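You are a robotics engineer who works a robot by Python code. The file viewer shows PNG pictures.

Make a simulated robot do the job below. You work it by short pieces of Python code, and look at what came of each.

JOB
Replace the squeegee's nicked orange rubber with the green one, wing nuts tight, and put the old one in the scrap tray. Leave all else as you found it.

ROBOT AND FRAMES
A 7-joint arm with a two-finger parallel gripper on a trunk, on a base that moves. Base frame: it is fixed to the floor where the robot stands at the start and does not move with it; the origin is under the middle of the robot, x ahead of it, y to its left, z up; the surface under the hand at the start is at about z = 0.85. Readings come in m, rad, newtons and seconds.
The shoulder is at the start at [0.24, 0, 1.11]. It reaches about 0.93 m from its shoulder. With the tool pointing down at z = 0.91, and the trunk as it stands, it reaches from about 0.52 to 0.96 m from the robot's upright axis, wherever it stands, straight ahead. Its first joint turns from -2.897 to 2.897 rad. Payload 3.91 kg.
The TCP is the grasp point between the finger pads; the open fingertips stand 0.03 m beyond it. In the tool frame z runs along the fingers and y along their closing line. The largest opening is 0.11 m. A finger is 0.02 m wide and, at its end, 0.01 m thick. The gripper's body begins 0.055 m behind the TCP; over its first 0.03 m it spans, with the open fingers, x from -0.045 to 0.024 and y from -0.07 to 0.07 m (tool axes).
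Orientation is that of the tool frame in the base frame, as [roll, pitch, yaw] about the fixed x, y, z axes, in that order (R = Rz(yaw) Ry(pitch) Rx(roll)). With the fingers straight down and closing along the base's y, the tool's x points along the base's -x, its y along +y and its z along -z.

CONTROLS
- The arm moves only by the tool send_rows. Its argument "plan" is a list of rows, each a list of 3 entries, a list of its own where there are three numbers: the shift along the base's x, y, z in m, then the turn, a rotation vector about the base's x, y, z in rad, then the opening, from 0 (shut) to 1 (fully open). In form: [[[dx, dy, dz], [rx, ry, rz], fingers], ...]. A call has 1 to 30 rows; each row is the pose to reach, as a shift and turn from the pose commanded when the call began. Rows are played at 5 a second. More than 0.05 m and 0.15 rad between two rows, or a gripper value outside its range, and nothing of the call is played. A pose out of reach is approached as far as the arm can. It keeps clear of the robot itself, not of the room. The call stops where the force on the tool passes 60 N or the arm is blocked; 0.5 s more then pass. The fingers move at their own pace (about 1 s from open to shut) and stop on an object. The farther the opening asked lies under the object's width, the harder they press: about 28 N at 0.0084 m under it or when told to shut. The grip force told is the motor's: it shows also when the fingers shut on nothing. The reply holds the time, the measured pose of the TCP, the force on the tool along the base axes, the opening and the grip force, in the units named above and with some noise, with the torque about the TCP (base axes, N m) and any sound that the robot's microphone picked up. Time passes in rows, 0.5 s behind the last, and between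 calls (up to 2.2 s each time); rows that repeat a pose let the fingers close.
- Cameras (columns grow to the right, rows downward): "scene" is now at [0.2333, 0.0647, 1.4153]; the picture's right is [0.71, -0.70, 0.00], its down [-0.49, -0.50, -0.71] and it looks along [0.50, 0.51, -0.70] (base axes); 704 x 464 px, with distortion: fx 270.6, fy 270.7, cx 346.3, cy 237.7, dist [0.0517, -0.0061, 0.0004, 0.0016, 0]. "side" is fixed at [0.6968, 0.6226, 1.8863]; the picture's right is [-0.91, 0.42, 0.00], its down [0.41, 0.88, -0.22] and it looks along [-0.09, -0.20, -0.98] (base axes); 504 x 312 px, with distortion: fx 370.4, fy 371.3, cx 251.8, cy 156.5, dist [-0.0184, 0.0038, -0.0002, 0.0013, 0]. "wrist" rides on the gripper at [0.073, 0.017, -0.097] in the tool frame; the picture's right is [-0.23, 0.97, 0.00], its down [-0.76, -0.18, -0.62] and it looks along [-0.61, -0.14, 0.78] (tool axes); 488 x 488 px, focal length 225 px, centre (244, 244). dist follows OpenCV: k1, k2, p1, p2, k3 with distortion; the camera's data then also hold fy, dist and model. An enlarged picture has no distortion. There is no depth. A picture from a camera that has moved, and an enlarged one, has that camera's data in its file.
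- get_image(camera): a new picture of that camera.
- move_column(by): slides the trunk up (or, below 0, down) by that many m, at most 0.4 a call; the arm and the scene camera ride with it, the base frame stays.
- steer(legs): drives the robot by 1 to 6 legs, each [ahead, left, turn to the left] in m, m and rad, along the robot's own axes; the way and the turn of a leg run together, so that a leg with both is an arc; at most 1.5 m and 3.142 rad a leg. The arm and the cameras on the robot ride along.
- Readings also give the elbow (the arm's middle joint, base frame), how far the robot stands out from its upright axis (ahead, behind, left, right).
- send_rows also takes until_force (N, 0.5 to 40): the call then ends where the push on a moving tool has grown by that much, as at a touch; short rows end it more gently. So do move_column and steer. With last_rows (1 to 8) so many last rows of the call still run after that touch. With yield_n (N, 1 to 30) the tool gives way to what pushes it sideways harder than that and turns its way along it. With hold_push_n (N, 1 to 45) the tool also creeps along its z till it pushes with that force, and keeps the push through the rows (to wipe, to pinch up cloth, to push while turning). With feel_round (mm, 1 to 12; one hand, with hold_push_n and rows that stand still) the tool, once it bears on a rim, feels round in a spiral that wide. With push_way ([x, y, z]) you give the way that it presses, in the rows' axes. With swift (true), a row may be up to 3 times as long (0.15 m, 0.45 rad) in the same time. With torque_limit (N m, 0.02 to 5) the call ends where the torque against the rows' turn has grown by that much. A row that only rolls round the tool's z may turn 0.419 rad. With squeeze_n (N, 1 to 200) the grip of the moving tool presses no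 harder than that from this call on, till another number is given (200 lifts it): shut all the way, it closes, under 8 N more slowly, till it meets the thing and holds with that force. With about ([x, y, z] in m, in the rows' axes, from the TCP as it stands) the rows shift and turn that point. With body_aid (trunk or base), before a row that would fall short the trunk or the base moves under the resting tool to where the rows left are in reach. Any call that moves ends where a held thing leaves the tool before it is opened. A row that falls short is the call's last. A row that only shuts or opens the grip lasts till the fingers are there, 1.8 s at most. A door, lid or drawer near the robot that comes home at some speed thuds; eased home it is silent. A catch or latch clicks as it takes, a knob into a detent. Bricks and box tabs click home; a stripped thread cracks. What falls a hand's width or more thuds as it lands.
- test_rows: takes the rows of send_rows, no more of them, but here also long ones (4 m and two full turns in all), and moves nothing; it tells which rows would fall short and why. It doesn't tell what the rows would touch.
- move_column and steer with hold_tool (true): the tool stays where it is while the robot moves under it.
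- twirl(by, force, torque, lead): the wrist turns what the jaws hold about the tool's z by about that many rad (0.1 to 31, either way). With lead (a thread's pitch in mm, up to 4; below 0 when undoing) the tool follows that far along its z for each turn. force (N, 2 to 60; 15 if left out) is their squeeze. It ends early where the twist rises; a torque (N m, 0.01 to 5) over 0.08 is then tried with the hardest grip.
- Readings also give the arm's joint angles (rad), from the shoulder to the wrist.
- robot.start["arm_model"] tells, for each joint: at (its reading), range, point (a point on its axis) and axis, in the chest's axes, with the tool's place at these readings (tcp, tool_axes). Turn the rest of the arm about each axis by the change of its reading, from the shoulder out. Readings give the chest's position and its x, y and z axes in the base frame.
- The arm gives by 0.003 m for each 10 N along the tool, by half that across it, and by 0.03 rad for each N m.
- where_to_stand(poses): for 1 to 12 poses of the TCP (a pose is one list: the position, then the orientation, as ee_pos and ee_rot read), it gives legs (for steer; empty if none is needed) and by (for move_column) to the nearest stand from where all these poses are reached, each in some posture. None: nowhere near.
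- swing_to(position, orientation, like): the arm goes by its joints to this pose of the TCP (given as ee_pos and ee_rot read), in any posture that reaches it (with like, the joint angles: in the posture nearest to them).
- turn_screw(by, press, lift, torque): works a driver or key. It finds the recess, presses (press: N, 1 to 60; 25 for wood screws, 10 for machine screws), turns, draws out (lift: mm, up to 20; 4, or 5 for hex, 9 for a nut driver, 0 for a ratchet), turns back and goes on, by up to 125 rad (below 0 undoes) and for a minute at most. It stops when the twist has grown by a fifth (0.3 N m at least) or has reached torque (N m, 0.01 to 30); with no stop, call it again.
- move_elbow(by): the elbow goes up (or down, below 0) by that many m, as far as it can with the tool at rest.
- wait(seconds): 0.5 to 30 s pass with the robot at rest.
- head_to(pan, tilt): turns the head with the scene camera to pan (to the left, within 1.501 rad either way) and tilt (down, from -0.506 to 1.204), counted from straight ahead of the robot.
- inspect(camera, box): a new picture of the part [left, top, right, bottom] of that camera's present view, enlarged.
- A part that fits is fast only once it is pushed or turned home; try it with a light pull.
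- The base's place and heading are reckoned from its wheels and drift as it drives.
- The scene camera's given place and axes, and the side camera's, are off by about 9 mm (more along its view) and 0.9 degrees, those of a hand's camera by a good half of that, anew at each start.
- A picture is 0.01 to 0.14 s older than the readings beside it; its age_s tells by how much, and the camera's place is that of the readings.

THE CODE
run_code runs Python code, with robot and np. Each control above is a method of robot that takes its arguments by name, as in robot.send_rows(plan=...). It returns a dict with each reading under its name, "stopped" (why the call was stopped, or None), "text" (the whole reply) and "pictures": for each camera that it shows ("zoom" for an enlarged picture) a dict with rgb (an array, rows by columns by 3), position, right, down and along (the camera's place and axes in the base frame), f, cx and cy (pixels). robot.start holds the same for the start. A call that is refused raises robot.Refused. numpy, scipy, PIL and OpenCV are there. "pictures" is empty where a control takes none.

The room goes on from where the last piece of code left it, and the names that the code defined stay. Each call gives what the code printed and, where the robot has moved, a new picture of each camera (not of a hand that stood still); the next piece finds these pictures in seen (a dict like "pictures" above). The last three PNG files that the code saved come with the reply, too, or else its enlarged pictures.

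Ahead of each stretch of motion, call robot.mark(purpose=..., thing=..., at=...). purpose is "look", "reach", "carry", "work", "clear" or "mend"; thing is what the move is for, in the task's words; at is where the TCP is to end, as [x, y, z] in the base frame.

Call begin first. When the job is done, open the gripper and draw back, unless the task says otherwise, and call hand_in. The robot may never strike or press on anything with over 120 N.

Request:
begin()

```text
The code runs in /workdir/runs/start0.
t: 0.0
ee_pos: [0.5705, 0.3456, 1.0568]
ee_rot: [-3.141, -0.001, -3.14]
contact_force: [0.1, 0.4, 0.0]
ft_torque: [0.0, 0.0, -0.04]
width: 0.11
finger_force: 0.1
joint angles: [0.131, 1.82, -1.374, 1.806, -1.279, 1.698, -1.422]
elbow: [0.5904, -0.011, 1.2068]
trunk travel left (down, up): [-0.625, 0.057]
robot x, y, heading: [-0.0009, -0.0009, 0.001]
stands out: [0.659, 0.34, 0.416, 0.34]
chest position: [0.1406, -0.0, 1.1097]
chest axes: [[1.0, 0.0, 0.0], [0.0, 1.0, 0.0], [0.0, 0.0, 1.0]]
head pan, tilt: [0.796, 0.782]
at 0 s; pictures: scene, wrist, side
```

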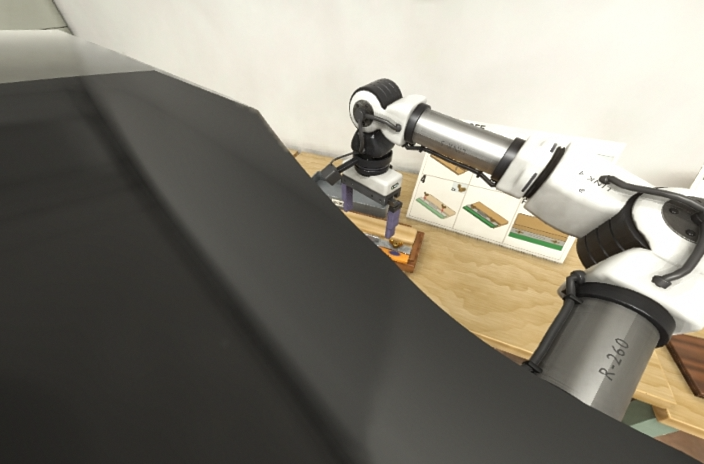

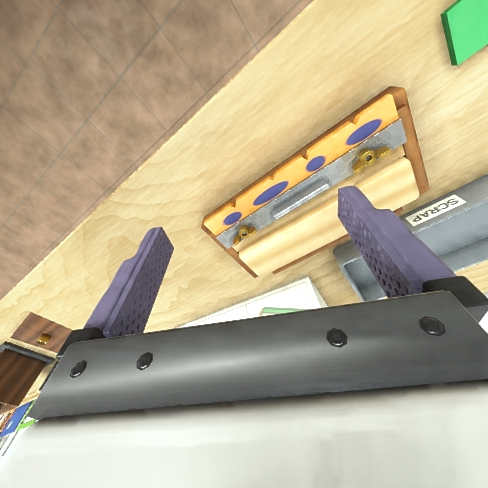

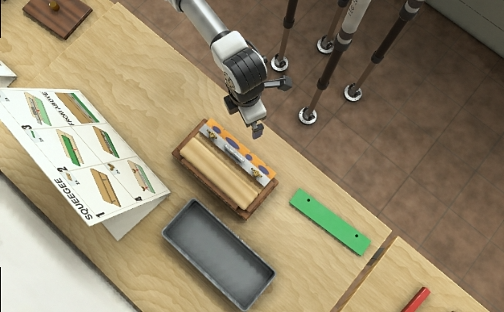

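```python
from PIL import Image
import cv2
print(robot.start.keys())
print(robot.start['arm_model'])
for k,v in robot.start['pictures'].items():
    print(k,{a:b for a,b in v.items() if a!='rgb'})
def save(r,name,key='zoom'):
    Image.fromarray(r['pictures'][key]['rgb']).save(name)
r1=robot.inspect(camera='side',box=[0,80,180,245]); save(r1,'a.png')
r2=robot.inspect(camera='side',box=[165,110,285,230]); save(r2,'b.png')
r3=robot.inspect(camera='scene',box=[400,115,630,275]); save(r3,'c.png')
print(r2['text'], r2['pictures']['zoom']['rgb'].shape)
```

```text
dict_keys(['stopped', 'text', 't', 'ee_pos', 'ee_rot', 'contact_force', 'ft_torque', 'width', 'finger_force', 'joint angles', 'elbow', 'trunk travel left (down, up)', 'robot x, y, heading', 'stands out', 'chest position', 'chest axes', 'head pan, tilt', 'pictures', 'arm_model'])
{'at': [0.13142, 1.8202, -1.37375, 1.80676, -1.27985, 1.69733, -1.42332], 'range': [[-2.86234, 2.86234], [-1.15192, 2.16421], [-2.56563, 2.56563], [0.03491, 2.56563], [-2.86234, 2.86234], [-2.00713, 2.00713], [-3.00197, 3.00197]], 'point': [[0.1, 0.0, 0.1], [0.1, 0.0, 0.0], [0.2038, -0.0137, 0.0267], [0.4487, -0.0112, 0.0955], [0.4655, 0.1056, 0.1202], [0.4297, 0.3457, 0.1512], [0.4296, 0.3458, 0.0812]], 'axis': [[0.0, 0.0, -1.0], [-0.131, -0.9914, 0.0], [0.9607, -0.1269, 0.2468], [-0.2656, -0.1624, 0.9503], [-0.1463, 0.9811, 0.1267], [-0.9891, -0.1475, 0.0002], [-0.0003, 0.0005, -1.0]], 'slides': [False, False, False, False, False, False, False], 'tcp': [0.4296, 0.3458, -0.0538], 'tool_axes': [[-1.0, -0.0005, 0.0003], [-0.0005, 1.0, 0.0005], [-0.0003, 0.0005, -1.0]]}
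scene {'position': array([0.2333, 0.0647, 1.4153]), 'right': array([ 0.7147, -0.6994,  0.    ]), 'down': array([-0.4927, -0.5035, -0.7097]), 'along': array([ 0.4964,  0.5072, -0.7045]), 'f': 270.6, 'cx': 346.3, 'cy': 237.7, 'fy': 270.7, 'dist': array([ 0.0517, -0.0061,  0.0004,  0.0016,  0.    ]), 'model': 'radial', 'age_s': 0.047}
wrist {'position': array([0.4965, 0.3638, 1.1528]), 'right': array([2.253e-01, 9.743e-01, 4.000e-04]), 'down': array([ 0.7622, -0.1766,  0.6228]), 'along': array([ 0.6069, -0.14  , -0.7824]), 'f': 224.8, 'cx': 244.0, 'cy': 244.0, 'age_s': 0.04}
side {'position': array([0.6968, 0.6226, 1.8863]), 'right': array([-0.9056,  0.4241,  0.    ]), 'down': array([ 0.4137,  0.8834, -0.2202]), 'along': array([-0.0934, -0.1994, -0.9755]), 'f': 370.4, 'cx': 251.8, 'cy': 156.5, 'fy': 371.3, 'dist': array([-0.0184,  0.0038, -0.0002,  0.0013,  0.    ]), 'model': 'radial', 'age_s': 0.024}
2.61 times; it has an f, cx and cy of its own (313, 504, 3)
at 0 s; pictures: a.png, b.png, c.png
```

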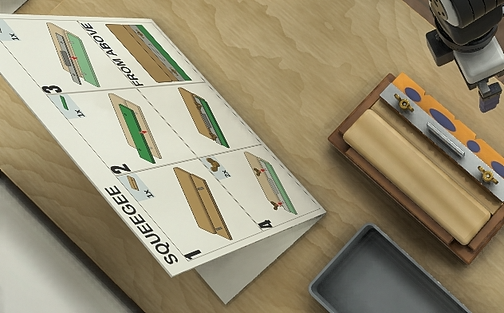

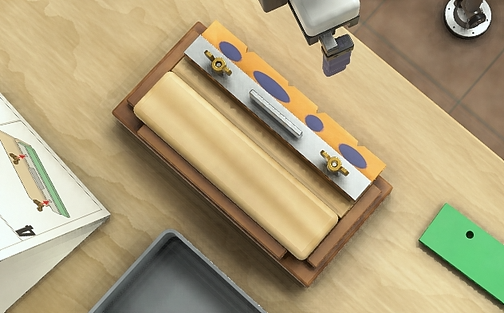

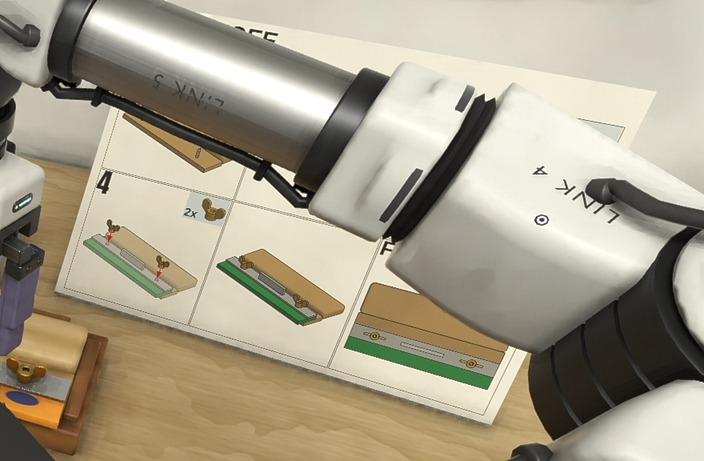

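```python
def zoom(cam,box,name,rot=0,scale=1):
    r=robot.inspect(camera=cam,box=box)
    p=r['pictures']['zoom']
    im=Image.fromarray(p['rgb'])
    if scale!=1: im=im.resize((int(im.width*scale),int(im.height*scale)),Image.LANCZOS)
    if rot: im=im.rotate(rot,expand=True,resample=Image.BICUBIC)
    im.save(name)
    return p
pa=zoom('side',[20,85,130,160],'a.png',rot=-120,scale=2)
pb=zoom('side',[50,140,160,215],'b.png',rot=-120,scale=2)
pc=zoom('wrist',[195,70,435,290],'c.png',scale=2)
```

```text
at 0 s; pictures: a.png, b.png, c.png
```

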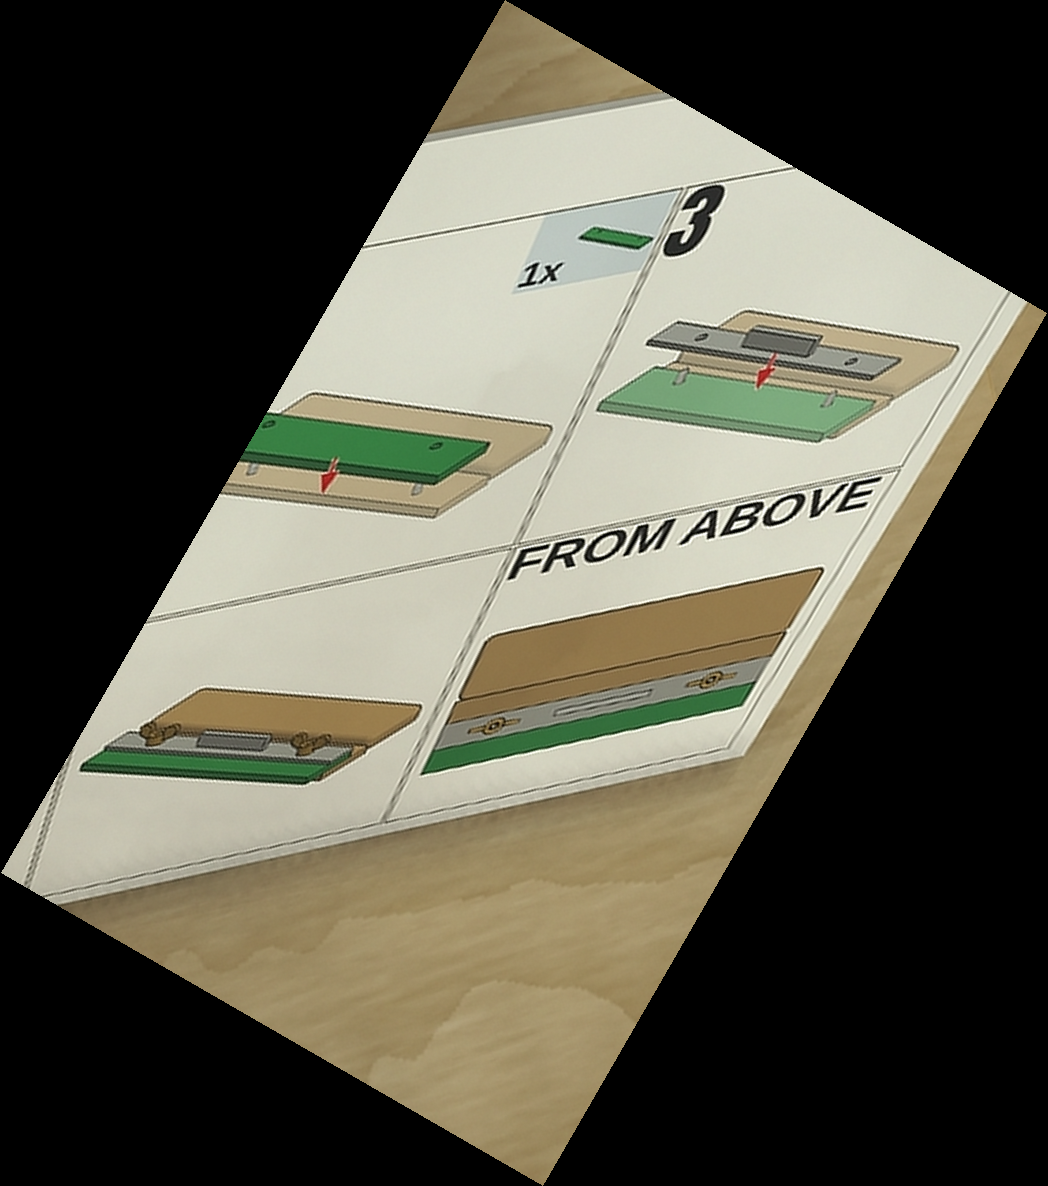

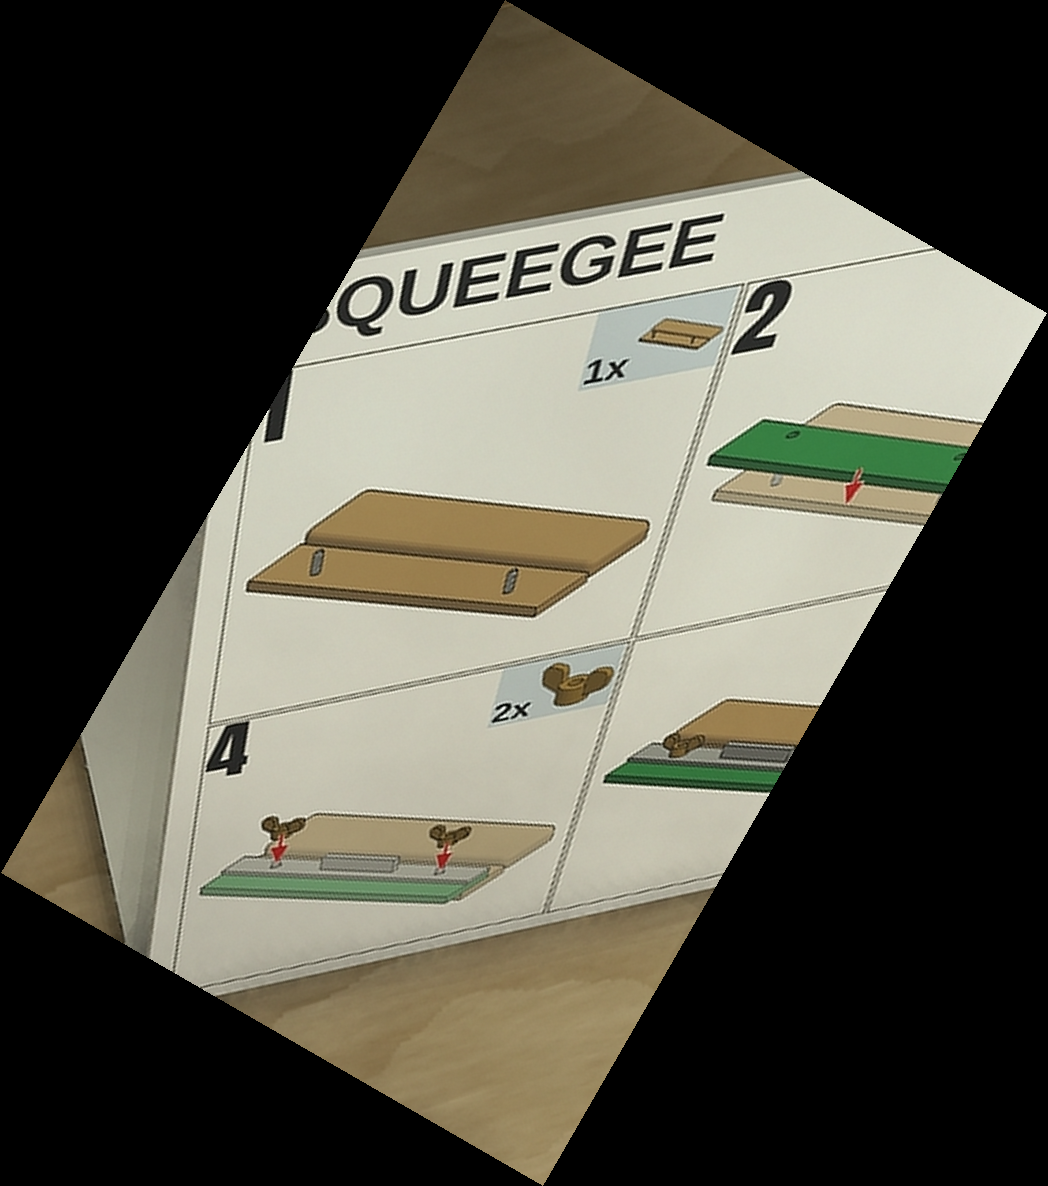

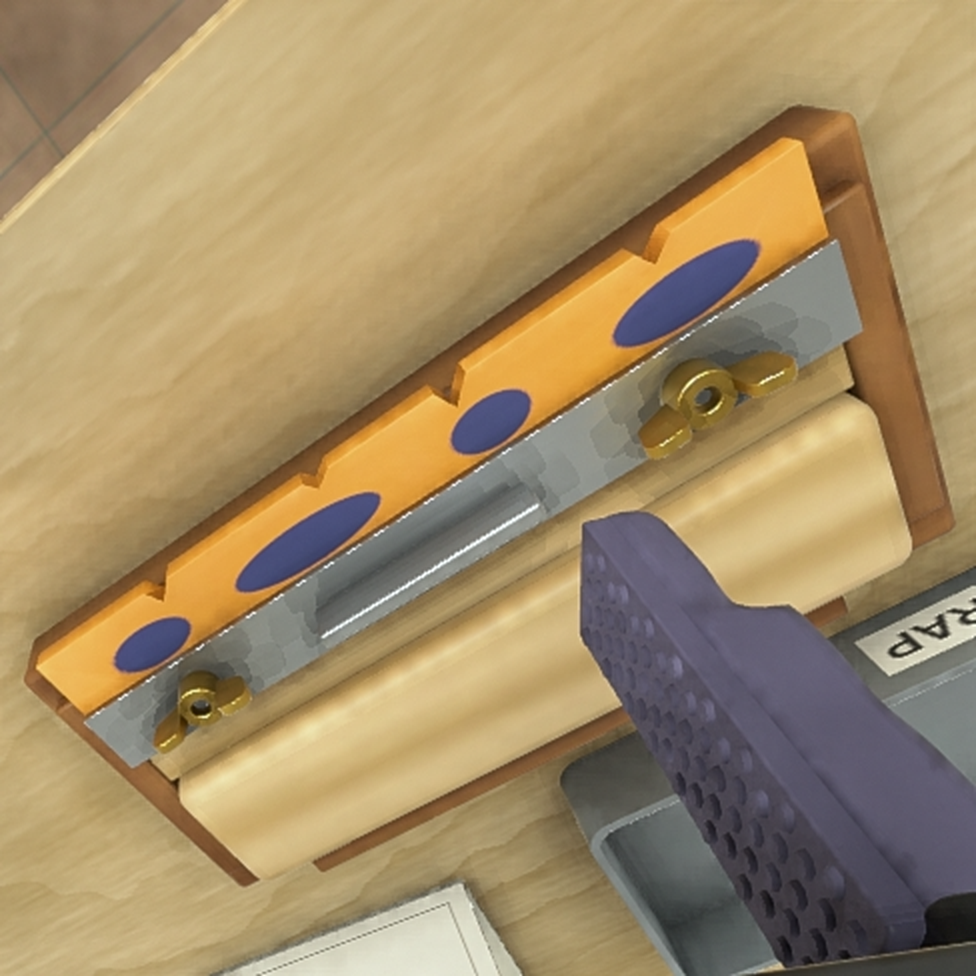

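```python
from scipy.spatial.transform import Rotation as Rot
def ray(p,u,v):
    if 'dist' in p and p.get('dist') is not None and np.any(np.array(p['dist'])!=0):
        K=np.array([[p['f'],0,p['cx']],[0,p.get('fy',p['f']),p['cy']],[0,0,1]])
        x,y=cv2.undistortPoints(np.array([[[u,v]]],float),K,np.array(p['dist']))[0,0]
    else:
        x=(u-p['cx'])/p['f']; y=(v-p['cy'])/p.get('fy',p['f'])
    d=np.array(p['along'])+x*np.array(p['right'])+y*np.array(p['down'])
    return np.array(p['position']),d/np.linalg.norm(d)
def onz(p,u,v,z):
    o,d=ray(p,u,v); return o+d*(z-o[2])/d[2]
def tri(rays):
    A=np.zeros((3,3));b=np.zeros(3)
    for o,d in rays:
        M=np.eye(3)-np.outer(d,d);A+=M;b+=M@o
    x=np.linalg.solve(A,b)
    return x,[float(np.linalg.norm(np.cross(x-o,d))) for o,d in rays]
def proj(p,X):
    q=np.array(X)-p['position']
    x=q@p['right']/(q@p['along']);y=q@p['down']/(q@p['along'])
    if 'dist' in p and p['dist'] is not None:
        k1,k2,p1,p2,k3=p['dist'];r2=x*x+y*y;c=1+k1*r2+k2*r2*r2+k3*r2**3
        x,y=x*c+2*p1*x*y+p2*(r2+2*x*x),y*c+p1*(r2+2*y*y)+2*p2*x*y
    return np.array([p['cx']+p['f']*x,p['cy']+p.get('fy',p['f'])*y])
np.set_printoptions(precision=4,suppress=True)
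S1=zoom('side',[195,115,279,190],'a.png',scale=2)
S2=zoom('side',[282,182,380,262],'b.png',scale=2)
S3=zoom('scene',[360,200,440,280],'c.png',scale=2)
for p in (S1,S2,S3,pc): print({a:b for a,b in p.items() if a!='rgb'},p['rgb'].shape)
```

```text
{'position': array([0.6968, 0.6226, 1.8863]), 'right': array([-0.9056,  0.4241,  0.    ]), 'down': array([ 0.4137,  0.8834, -0.2202]), 'along': array([-0.0934, -0.1994, -0.9755]), 'f': 1545.3, 'cx': 313.8, 'cy': 172.9, 'age_s': 0.024} (313, 504, 3)
{'position': array([0.6968, 0.6226, 1.8863]), 'right': array([-0.9056,  0.4241,  0.    ]), 'down': array([ 0.4137,  0.8834, -0.2202]), 'along': array([-0.0934, -0.1994, -0.9755]), 'f': 1444.2, 'cx': -57.4, 'cy': -99.1, 'age_s': 0.024} (313, 504, 3)
{'position': array([0.2333, 0.0647, 1.4153]), 'right': array([ 0.7147, -0.6994,  0.    ]), 'down': array([-0.4927, -0.5035, -0.7097]), 'along': array([ 0.4964,  0.5072, -0.7045]), 'f': 1560.7, 'cx': 44.3, 'cy': 217.1, 'age_s': 0.047} (461, 704, 3)
{'position': array([0.4965, 0.3638, 1.1528]), 'right': array([0.2253, 0.9743, 0.0004]), 'down': array([ 0.7622, -0.1766,  0.6228]), 'along': array([ 0.6069, -0.14  , -0.7824]), 'f': 457.0, 'cx': 99.6, 'cy': 374.1, 'age_s': 0.04} (488, 488, 3)
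at 0 s; pictures: a.png, b.png, c.png
```

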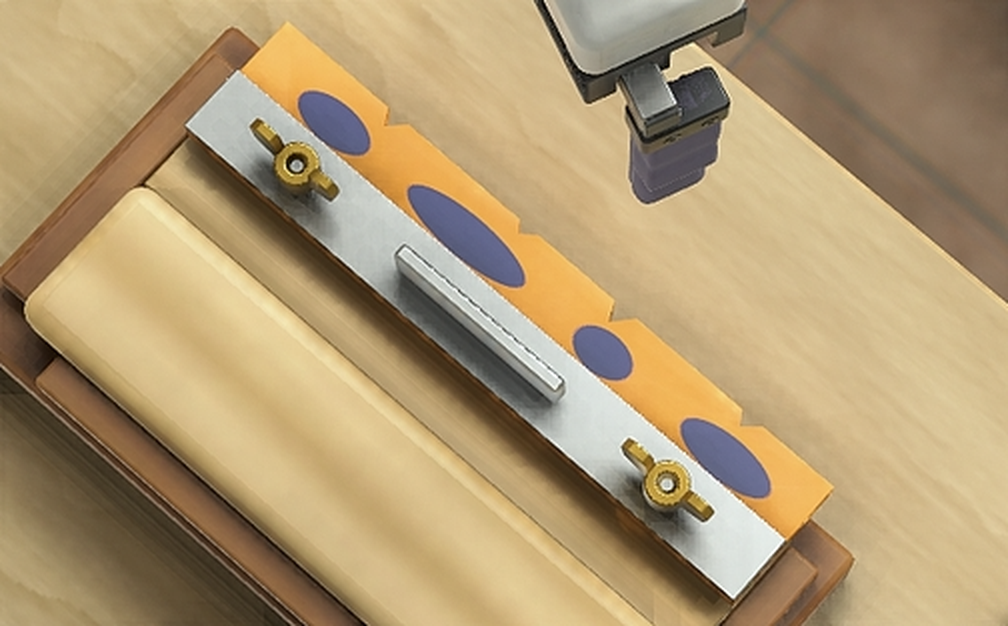

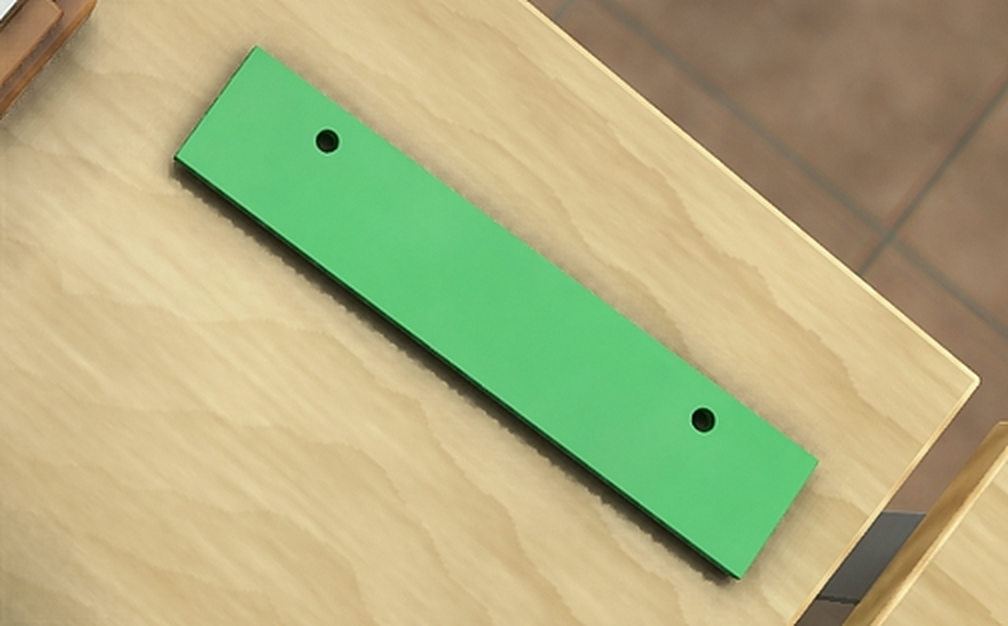

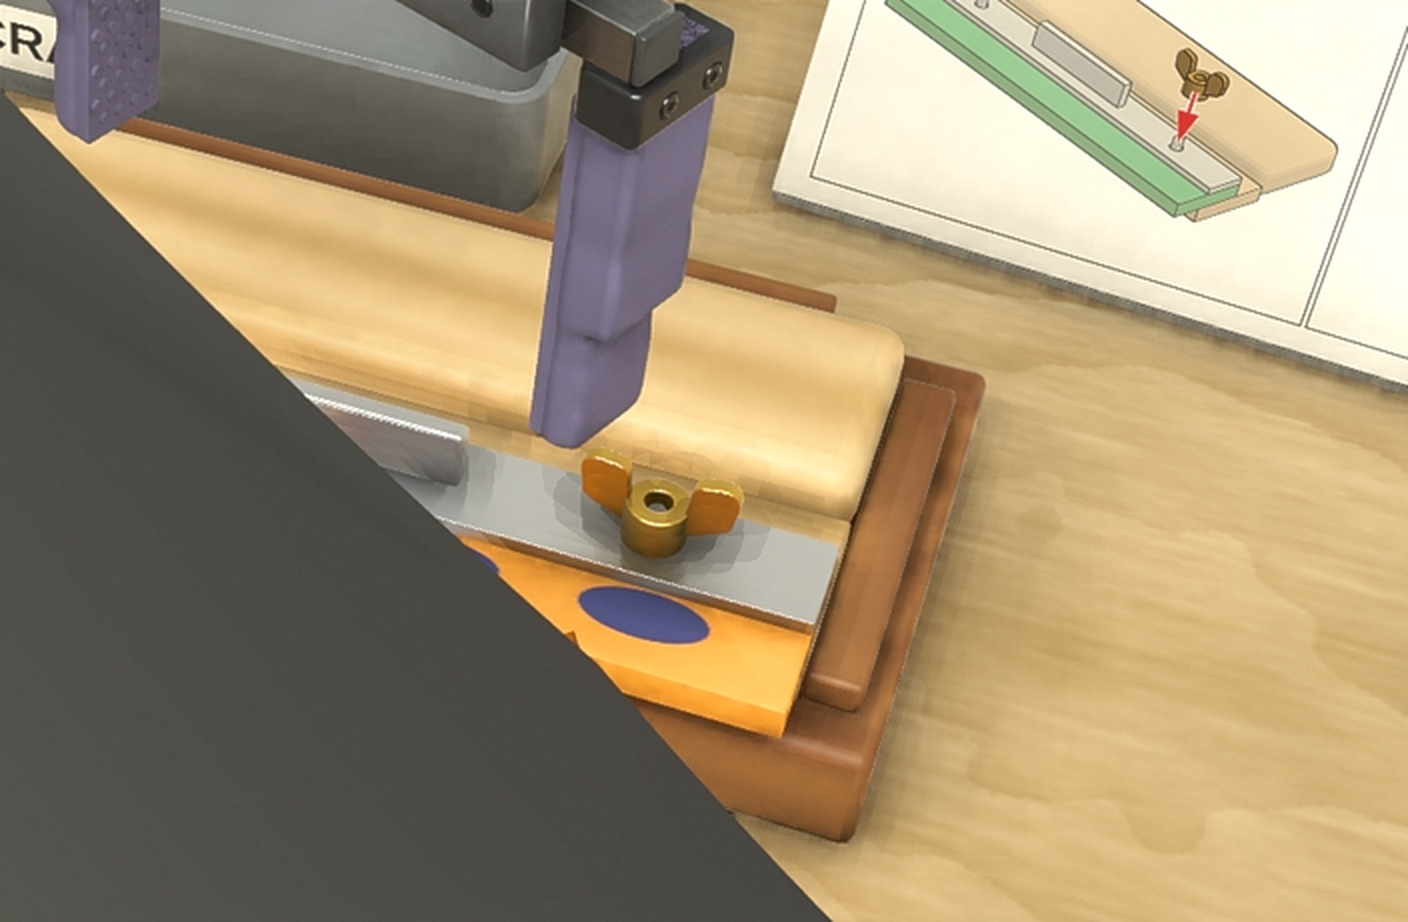

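```python
def r2(p,u,v,s=2): return ray(p,u/s,v/s)
# nut A (robot's right), nut B (robot's left)
print('nutA',tri([r2(S1,296,163),r2(pc,200,708),r2(S3,658,499)]))
print('nutA sw',tri([r2(S1,296,163),r2(pc,200,708)]))
print('nutA cw',tri([r2(S3,658,499),r2(pc,200,708)]))
print('nutA sc',tri([r2(S3,658,499),r2(S1,296,163)]))
print('nutB',tri([r2(S1,668,483),r2(pc,706,398)]))
for n,a,b,c in [('strip near right',(237,70),(85,720),(813,622)),('strip far right',(186,126),(132,768),(838,543)),('strip near left',(789,541),(836,240),None),('strip far left',(735,600),(862,329),None),
  ('rub near right',(289,22),(38,668),(786,710)),('rub near left',(834,486),(802,143),None),('rib r',(400,249),(320,637),(465,436)),('rib l',(560,386),(538,505),None)]:
    rs=[r2(S1,*a),r2(pc,*b)]
    print(n,tri(rs), tri(rs+[r2(S3,*c)]) if c else '')
for uv in [(256,46),(175,157),(739,577),(818,462),(327,140),(703,419)]:
    print(onz(S2,uv[0]/2,uv[1]/2,0.859))
P=robot.start['pictures']['side']
for uv in [(194,199),(161,233),(244,312),(277,273),(391,237),(118,3),(330,311)]:
    print(uv,onz(P,*uv,0.85),onz(P,*uv,0.89))
```

```text
nutA (array([0.6727, 0.3234, 0.9057]), [0.0045444617403730654, 0.0009881148700853072, 0.0038067924502816408])
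nutA sw (array([0.6752, 0.3209, 0.9017]), [0.002207808878609894, 0.002207808878610096])
nutA cw (array([0.668 , 0.3245, 0.9093]), [0.0007666349966465922, 0.0007666349966465164])
nutA sc (array([0.673 , 0.3233, 0.9065]), [0.004150926648099823, 0.004150926648100141])
nutB (array([0.6063, 0.4726, 0.9078]), [0.005516027153390162, 0.005516027153390132])
strip near right (array([0.6802, 0.2776, 0.8881]), [0.0014767084273061767, 0.0014767084273062457]) (array([0.6773, 0.2812, 0.8937]), [0.004285078931527426, 0.001192766257465033, 0.003877343628745545])
strip far right (array([0.7035, 0.2891, 0.891 ]), [0.0012429639941627896, 0.0012429639941627687]) (array([0.701 , 0.2918, 0.8944]), [0.0037413617725085696, 0.0006476511101105725, 0.003773052019408799])
strip near left (array([0.5777, 0.5042, 0.8988]), [0.0055250260219497005, 0.00552502602194969]) 
strip far left (array([0.6016, 0.5146, 0.8986]), [0.005949905294794397, 0.005949905294794385]) 
rub near right (array([0.6573, 0.2676, 0.884 ]), [0.00102810146643308, 0.0010281014664330886]) (array([0.6546, 0.2714, 0.8904]), [0.003924773397354316, 0.0012952680830456908, 0.003645374978202814])
rub near left (array([0.5557, 0.4938, 0.8963]), [0.006088130759094411, 0.006088130759094486]) 
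rib r (array([0.6554, 0.3639, 0.9047]), [0.003198190451767794, 0.0031981904517677188]) (array([0.6535, 0.3657, 0.9086]), [0.004984744376705478, 0.002102221056869404, 0.0031620794449035337])
rib l (array([0.6256, 0.4293, 0.9084]), [0.004873039289120996, 0.0048730392891212]) 
[0.5163 0.55   0.859 ]
[0.5601 0.5732 0.859 ]
[0.4485 0.7845 0.859 ]
[0.4051 0.7623 0.859 ]
[0.5086 0.5907 0.859 ]
[0.4342 0.7326 0.859 ]
(194, 199) [0.7957 0.4523 0.85  ] [0.7919 0.4589 0.89  ]
(161, 233) [0.9148 0.4996 0.85  ] [0.9064 0.5043 0.89  ]
(244, 312) [0.7936 0.7806 0.85  ] [0.7899 0.7745 0.89  ]
(277, 273) [0.672  0.7289 0.85  ] [0.673  0.7248 0.89  ]
(391, 237) [0.348  0.7768 0.85  ] [0.3615 0.7709 0.89  ]
(118, 3) [ 0.7719 -0.2228  0.85  ] [ 0.769  -0.1901  0.89  ]
(330, 311) [0.5878 0.8743 0.85  ] [0.592  0.8646 0.89  ]
at 0 s; pictures: none, as the robot has not moved
```

```python
def Rpsi(psi):  # tool down, camera looking along heading psi
    return Rot.from_euler('z',psi).as_matrix()@np.diag([-1.,1,-1])
def eul(R): return Rot.from_matrix(R).as_euler('xyz').tolist()
D=np.pi/180
poses=[[0.669,0.3245,0.925]+eul(Rpsi(-66*D)),[0.603,0.47,0.925]+eul(Rpsi(-66*D)),[0.636,0.397,0.91]+eul(Rpsi(-66*D)),[0.482,0.667,0.88]+eul(Rpsi(118*D)),[0.79,0.615,0.90]+eul(Rpsi(-66*D)),[0.79,0.615,1.0]+eul(Rpsi(-66*D))]
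r=robot.where_to_stand(poses=poses); print(r['text'])
p0=np.array(robot.start['ee_pos'])
for q,dpsi in [([0.482,0.667,0.88],-242*D),([0.482,0.667,0.88],118*D),([0.482,0.667,0.88],-62*D),([0.79,0.615,0.92],-66*D),([0.669,0.3245,0.925],-246*D)]:
    plan=[[((np.array(q)-p0)*k/2).tolist(),[0,0,dpsi*k/2],1] for k in (1,2)]
    print(q,dpsi/D,robot.test_rows(plan=plan)['text'])
```

```text
legs: [[0.15, 0.225, 0.0]]
by: 0.0
[0.482, 0.667, 0.88] -242.0 every row is in reach
[0.482, 0.667, 0.88] 118.00000000000001 would fall short: row 2 (row 2: joint 7 at its end (1 is at the shoulder); short by 0.088 m and 0.471 rad; another posture of the arm reaches the last pose; with body_aid the robot looks for a place from which the rows are in reach)
[0.482, 0.667, 0.88] -62.0 every row is in reach
[0.79, 0.615, 0.92] -66.0 would fall short: row 2 (row 2: the arm is stretched; short by 0.111 m and 0.332 rad; no clear posture reaches the last pose from here; it does with the base 0.141 m ahead and 0.141 to the left; with body_aid the robot looks for a place from which the rows are in reach)
[0.669, 0.3245, 0.925] -246.0 every row is in reach
at 0 s; pictures: scene, wrist, side
```

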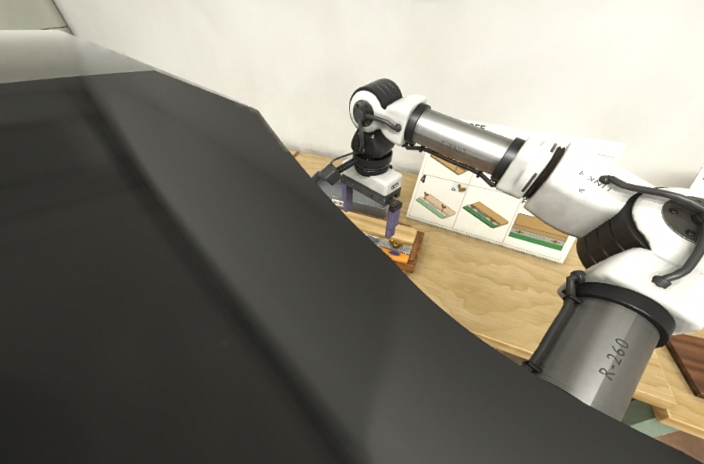

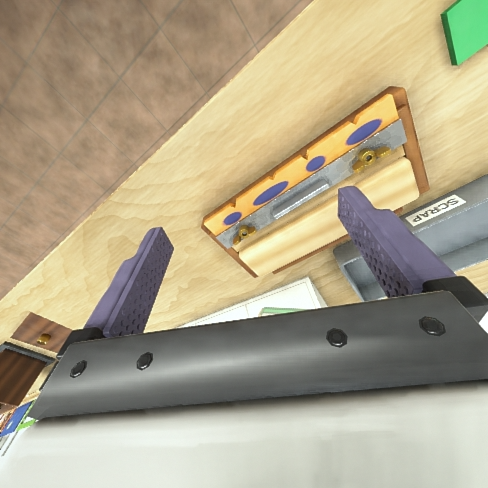

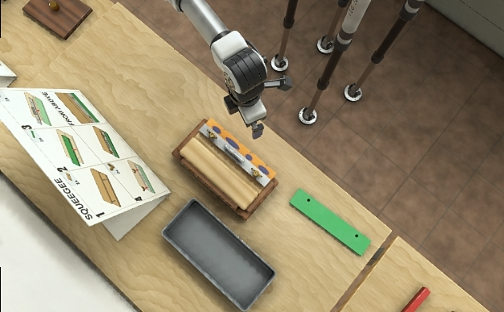

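```python
th=24.3*D
d=np.array([-0.04,0.29])
V=np.array([[np.sin(th),-(1-np.cos(th))],[1-np.cos(th),np.sin(th)]])/th
v=np.linalg.solve(V,d); print(v)
robot.mark(purpose='reach',thing='squeegee (stand where it, the green rubber and the scrap tray are in reach)',at=[0.5705,0.3456,1.0568])
r=robot.steer(legs=[[float(v[0]),float(v[1]),th]],hold_tool=True); print(r['text'])
robot.mark(purpose='look',thing='squeegee',at=[0.5705,0.3456,1.0568])
r=robot.head_to(pan=-0.05,tilt=0.8); print(r['text'])
last=r
```

```text
[0.0221 0.2941]
t: 6.8
ee_pos: [0.5661, 0.3536, 1.0574]
ee_rot: [3.14, -0.001, -3.133]
contact_force: [-0.1, 0.4, 0.5]
ft_torque: [-0.02, 0.01, -0.01]
width: 0.11
finger_force: 0.0
joint angles: [1.529, 1.545, -1.126, 2.094, -1.361, 1.965, -2.119]
elbow: [0.3686, 0.0867, 1.1168]
trunk travel left (down, up): [-0.625, 0.057]
robot x, y, heading: [-0.0419, 0.2963, 0.432]
stands out: [0.629, 0.34, 0.34, 0.425]
chest position: [0.0837, 0.3518, 1.1097]
chest axes: [[0.9097, 0.4152, 0.0001], [-0.4152, 0.9097, 0.0002], [0.0, -0.0002, 1.0]]
head pan, tilt: [0.796, 0.782]
t: 8.3
ee_pos: [0.5661, 0.3539, 1.0574]
ee_rot: [-3.141, -0.001, -3.133]
contact_force: [-0.1, -0.4, 0.7]
ft_torque: [0.01, -0.02, -0.02]
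width: 0.11
finger_force: 0.0
joint angles: [1.529, 1.546, -1.126, 2.094, -1.361, 1.965, -2.117]
elbow: [0.3686, 0.0867, 1.1168]
trunk travel left (down, up): [-0.625, 0.057]
robot x, y, heading: [-0.0419, 0.2964, 0.432]
stands out: [0.629, 0.34, 0.34, 0.425]
chest position: [0.0837, 0.352, 1.1097]
chest axes: [[0.9097, 0.4152, 0.0], [-0.4152, 0.9097, 0.0], [0.0, 0.0, 1.0]]
head pan, tilt: [-0.052, 0.799]
at 8 s; pictures: scene, wrist, side
```

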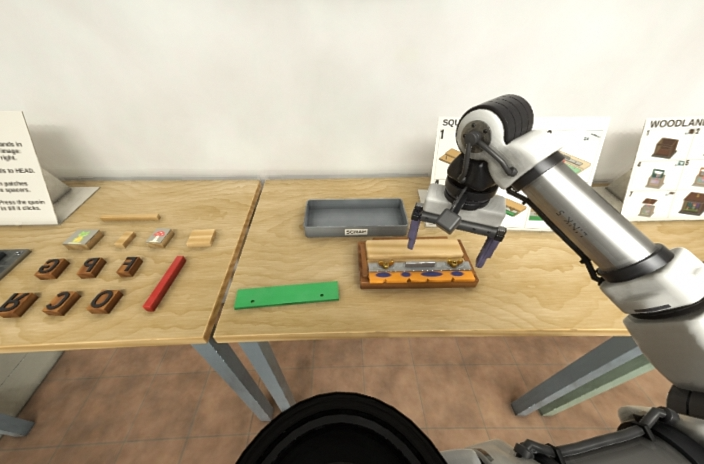

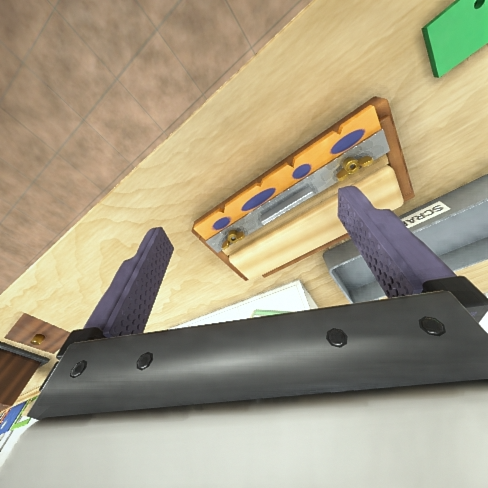

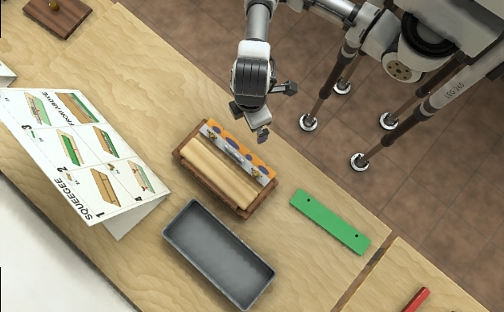

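```python
C1=zoom('scene',[355,222,485,300],'a.png',scale=2)
W1=zoom('wrist',[185,80,415,290],'b.png',scale=2)
C2=zoom('scene',[228,258,346,330],'c.png',scale=2)
for p in (C1,W1,C2): print({a:b for a,b in p.items() if a!='rgb'},p['rgb'].shape)
```

```text
{'position': array([0.1948, 0.3984, 1.4137]), 'right': array([ 0.3678, -0.9299,  0.    ]), 'down': array([-0.6668, -0.2637, -0.6971]), 'along': array([ 0.6482,  0.2564, -0.717 ]), 'f': 1488.6, 'cx': -47.7, 'cy': 102.7, 'age_s': 0.054} (461, 704, 3)
{'position': array([0.4935, 0.3697, 1.1541]), 'right': array([0.22  , 0.9755, 0.0014]), 'down': array([ 0.7617, -0.1727,  0.6244]), 'along': array([ 0.6093, -0.1364, -0.781 ]), 'f': 476.9, 'cx': 125.2, 'cy': 369.2, 'age_s': 0.047} (488, 488, 3)
{'position': array([0.1948, 0.3984, 1.4137]), 'right': array([ 0.3678, -0.9299,  0.    ]), 'down': array([-0.6668, -0.2637, -0.6971]), 'along': array([ 0.6482,  0.2564, -0.717 ]), 'f': 1627.2, 'cx': 705.8, 'cy': -105.8, 'age_s': 0.054} (461, 704, 3)
at 8 s; pictures: a.png, b.png, c.png
```

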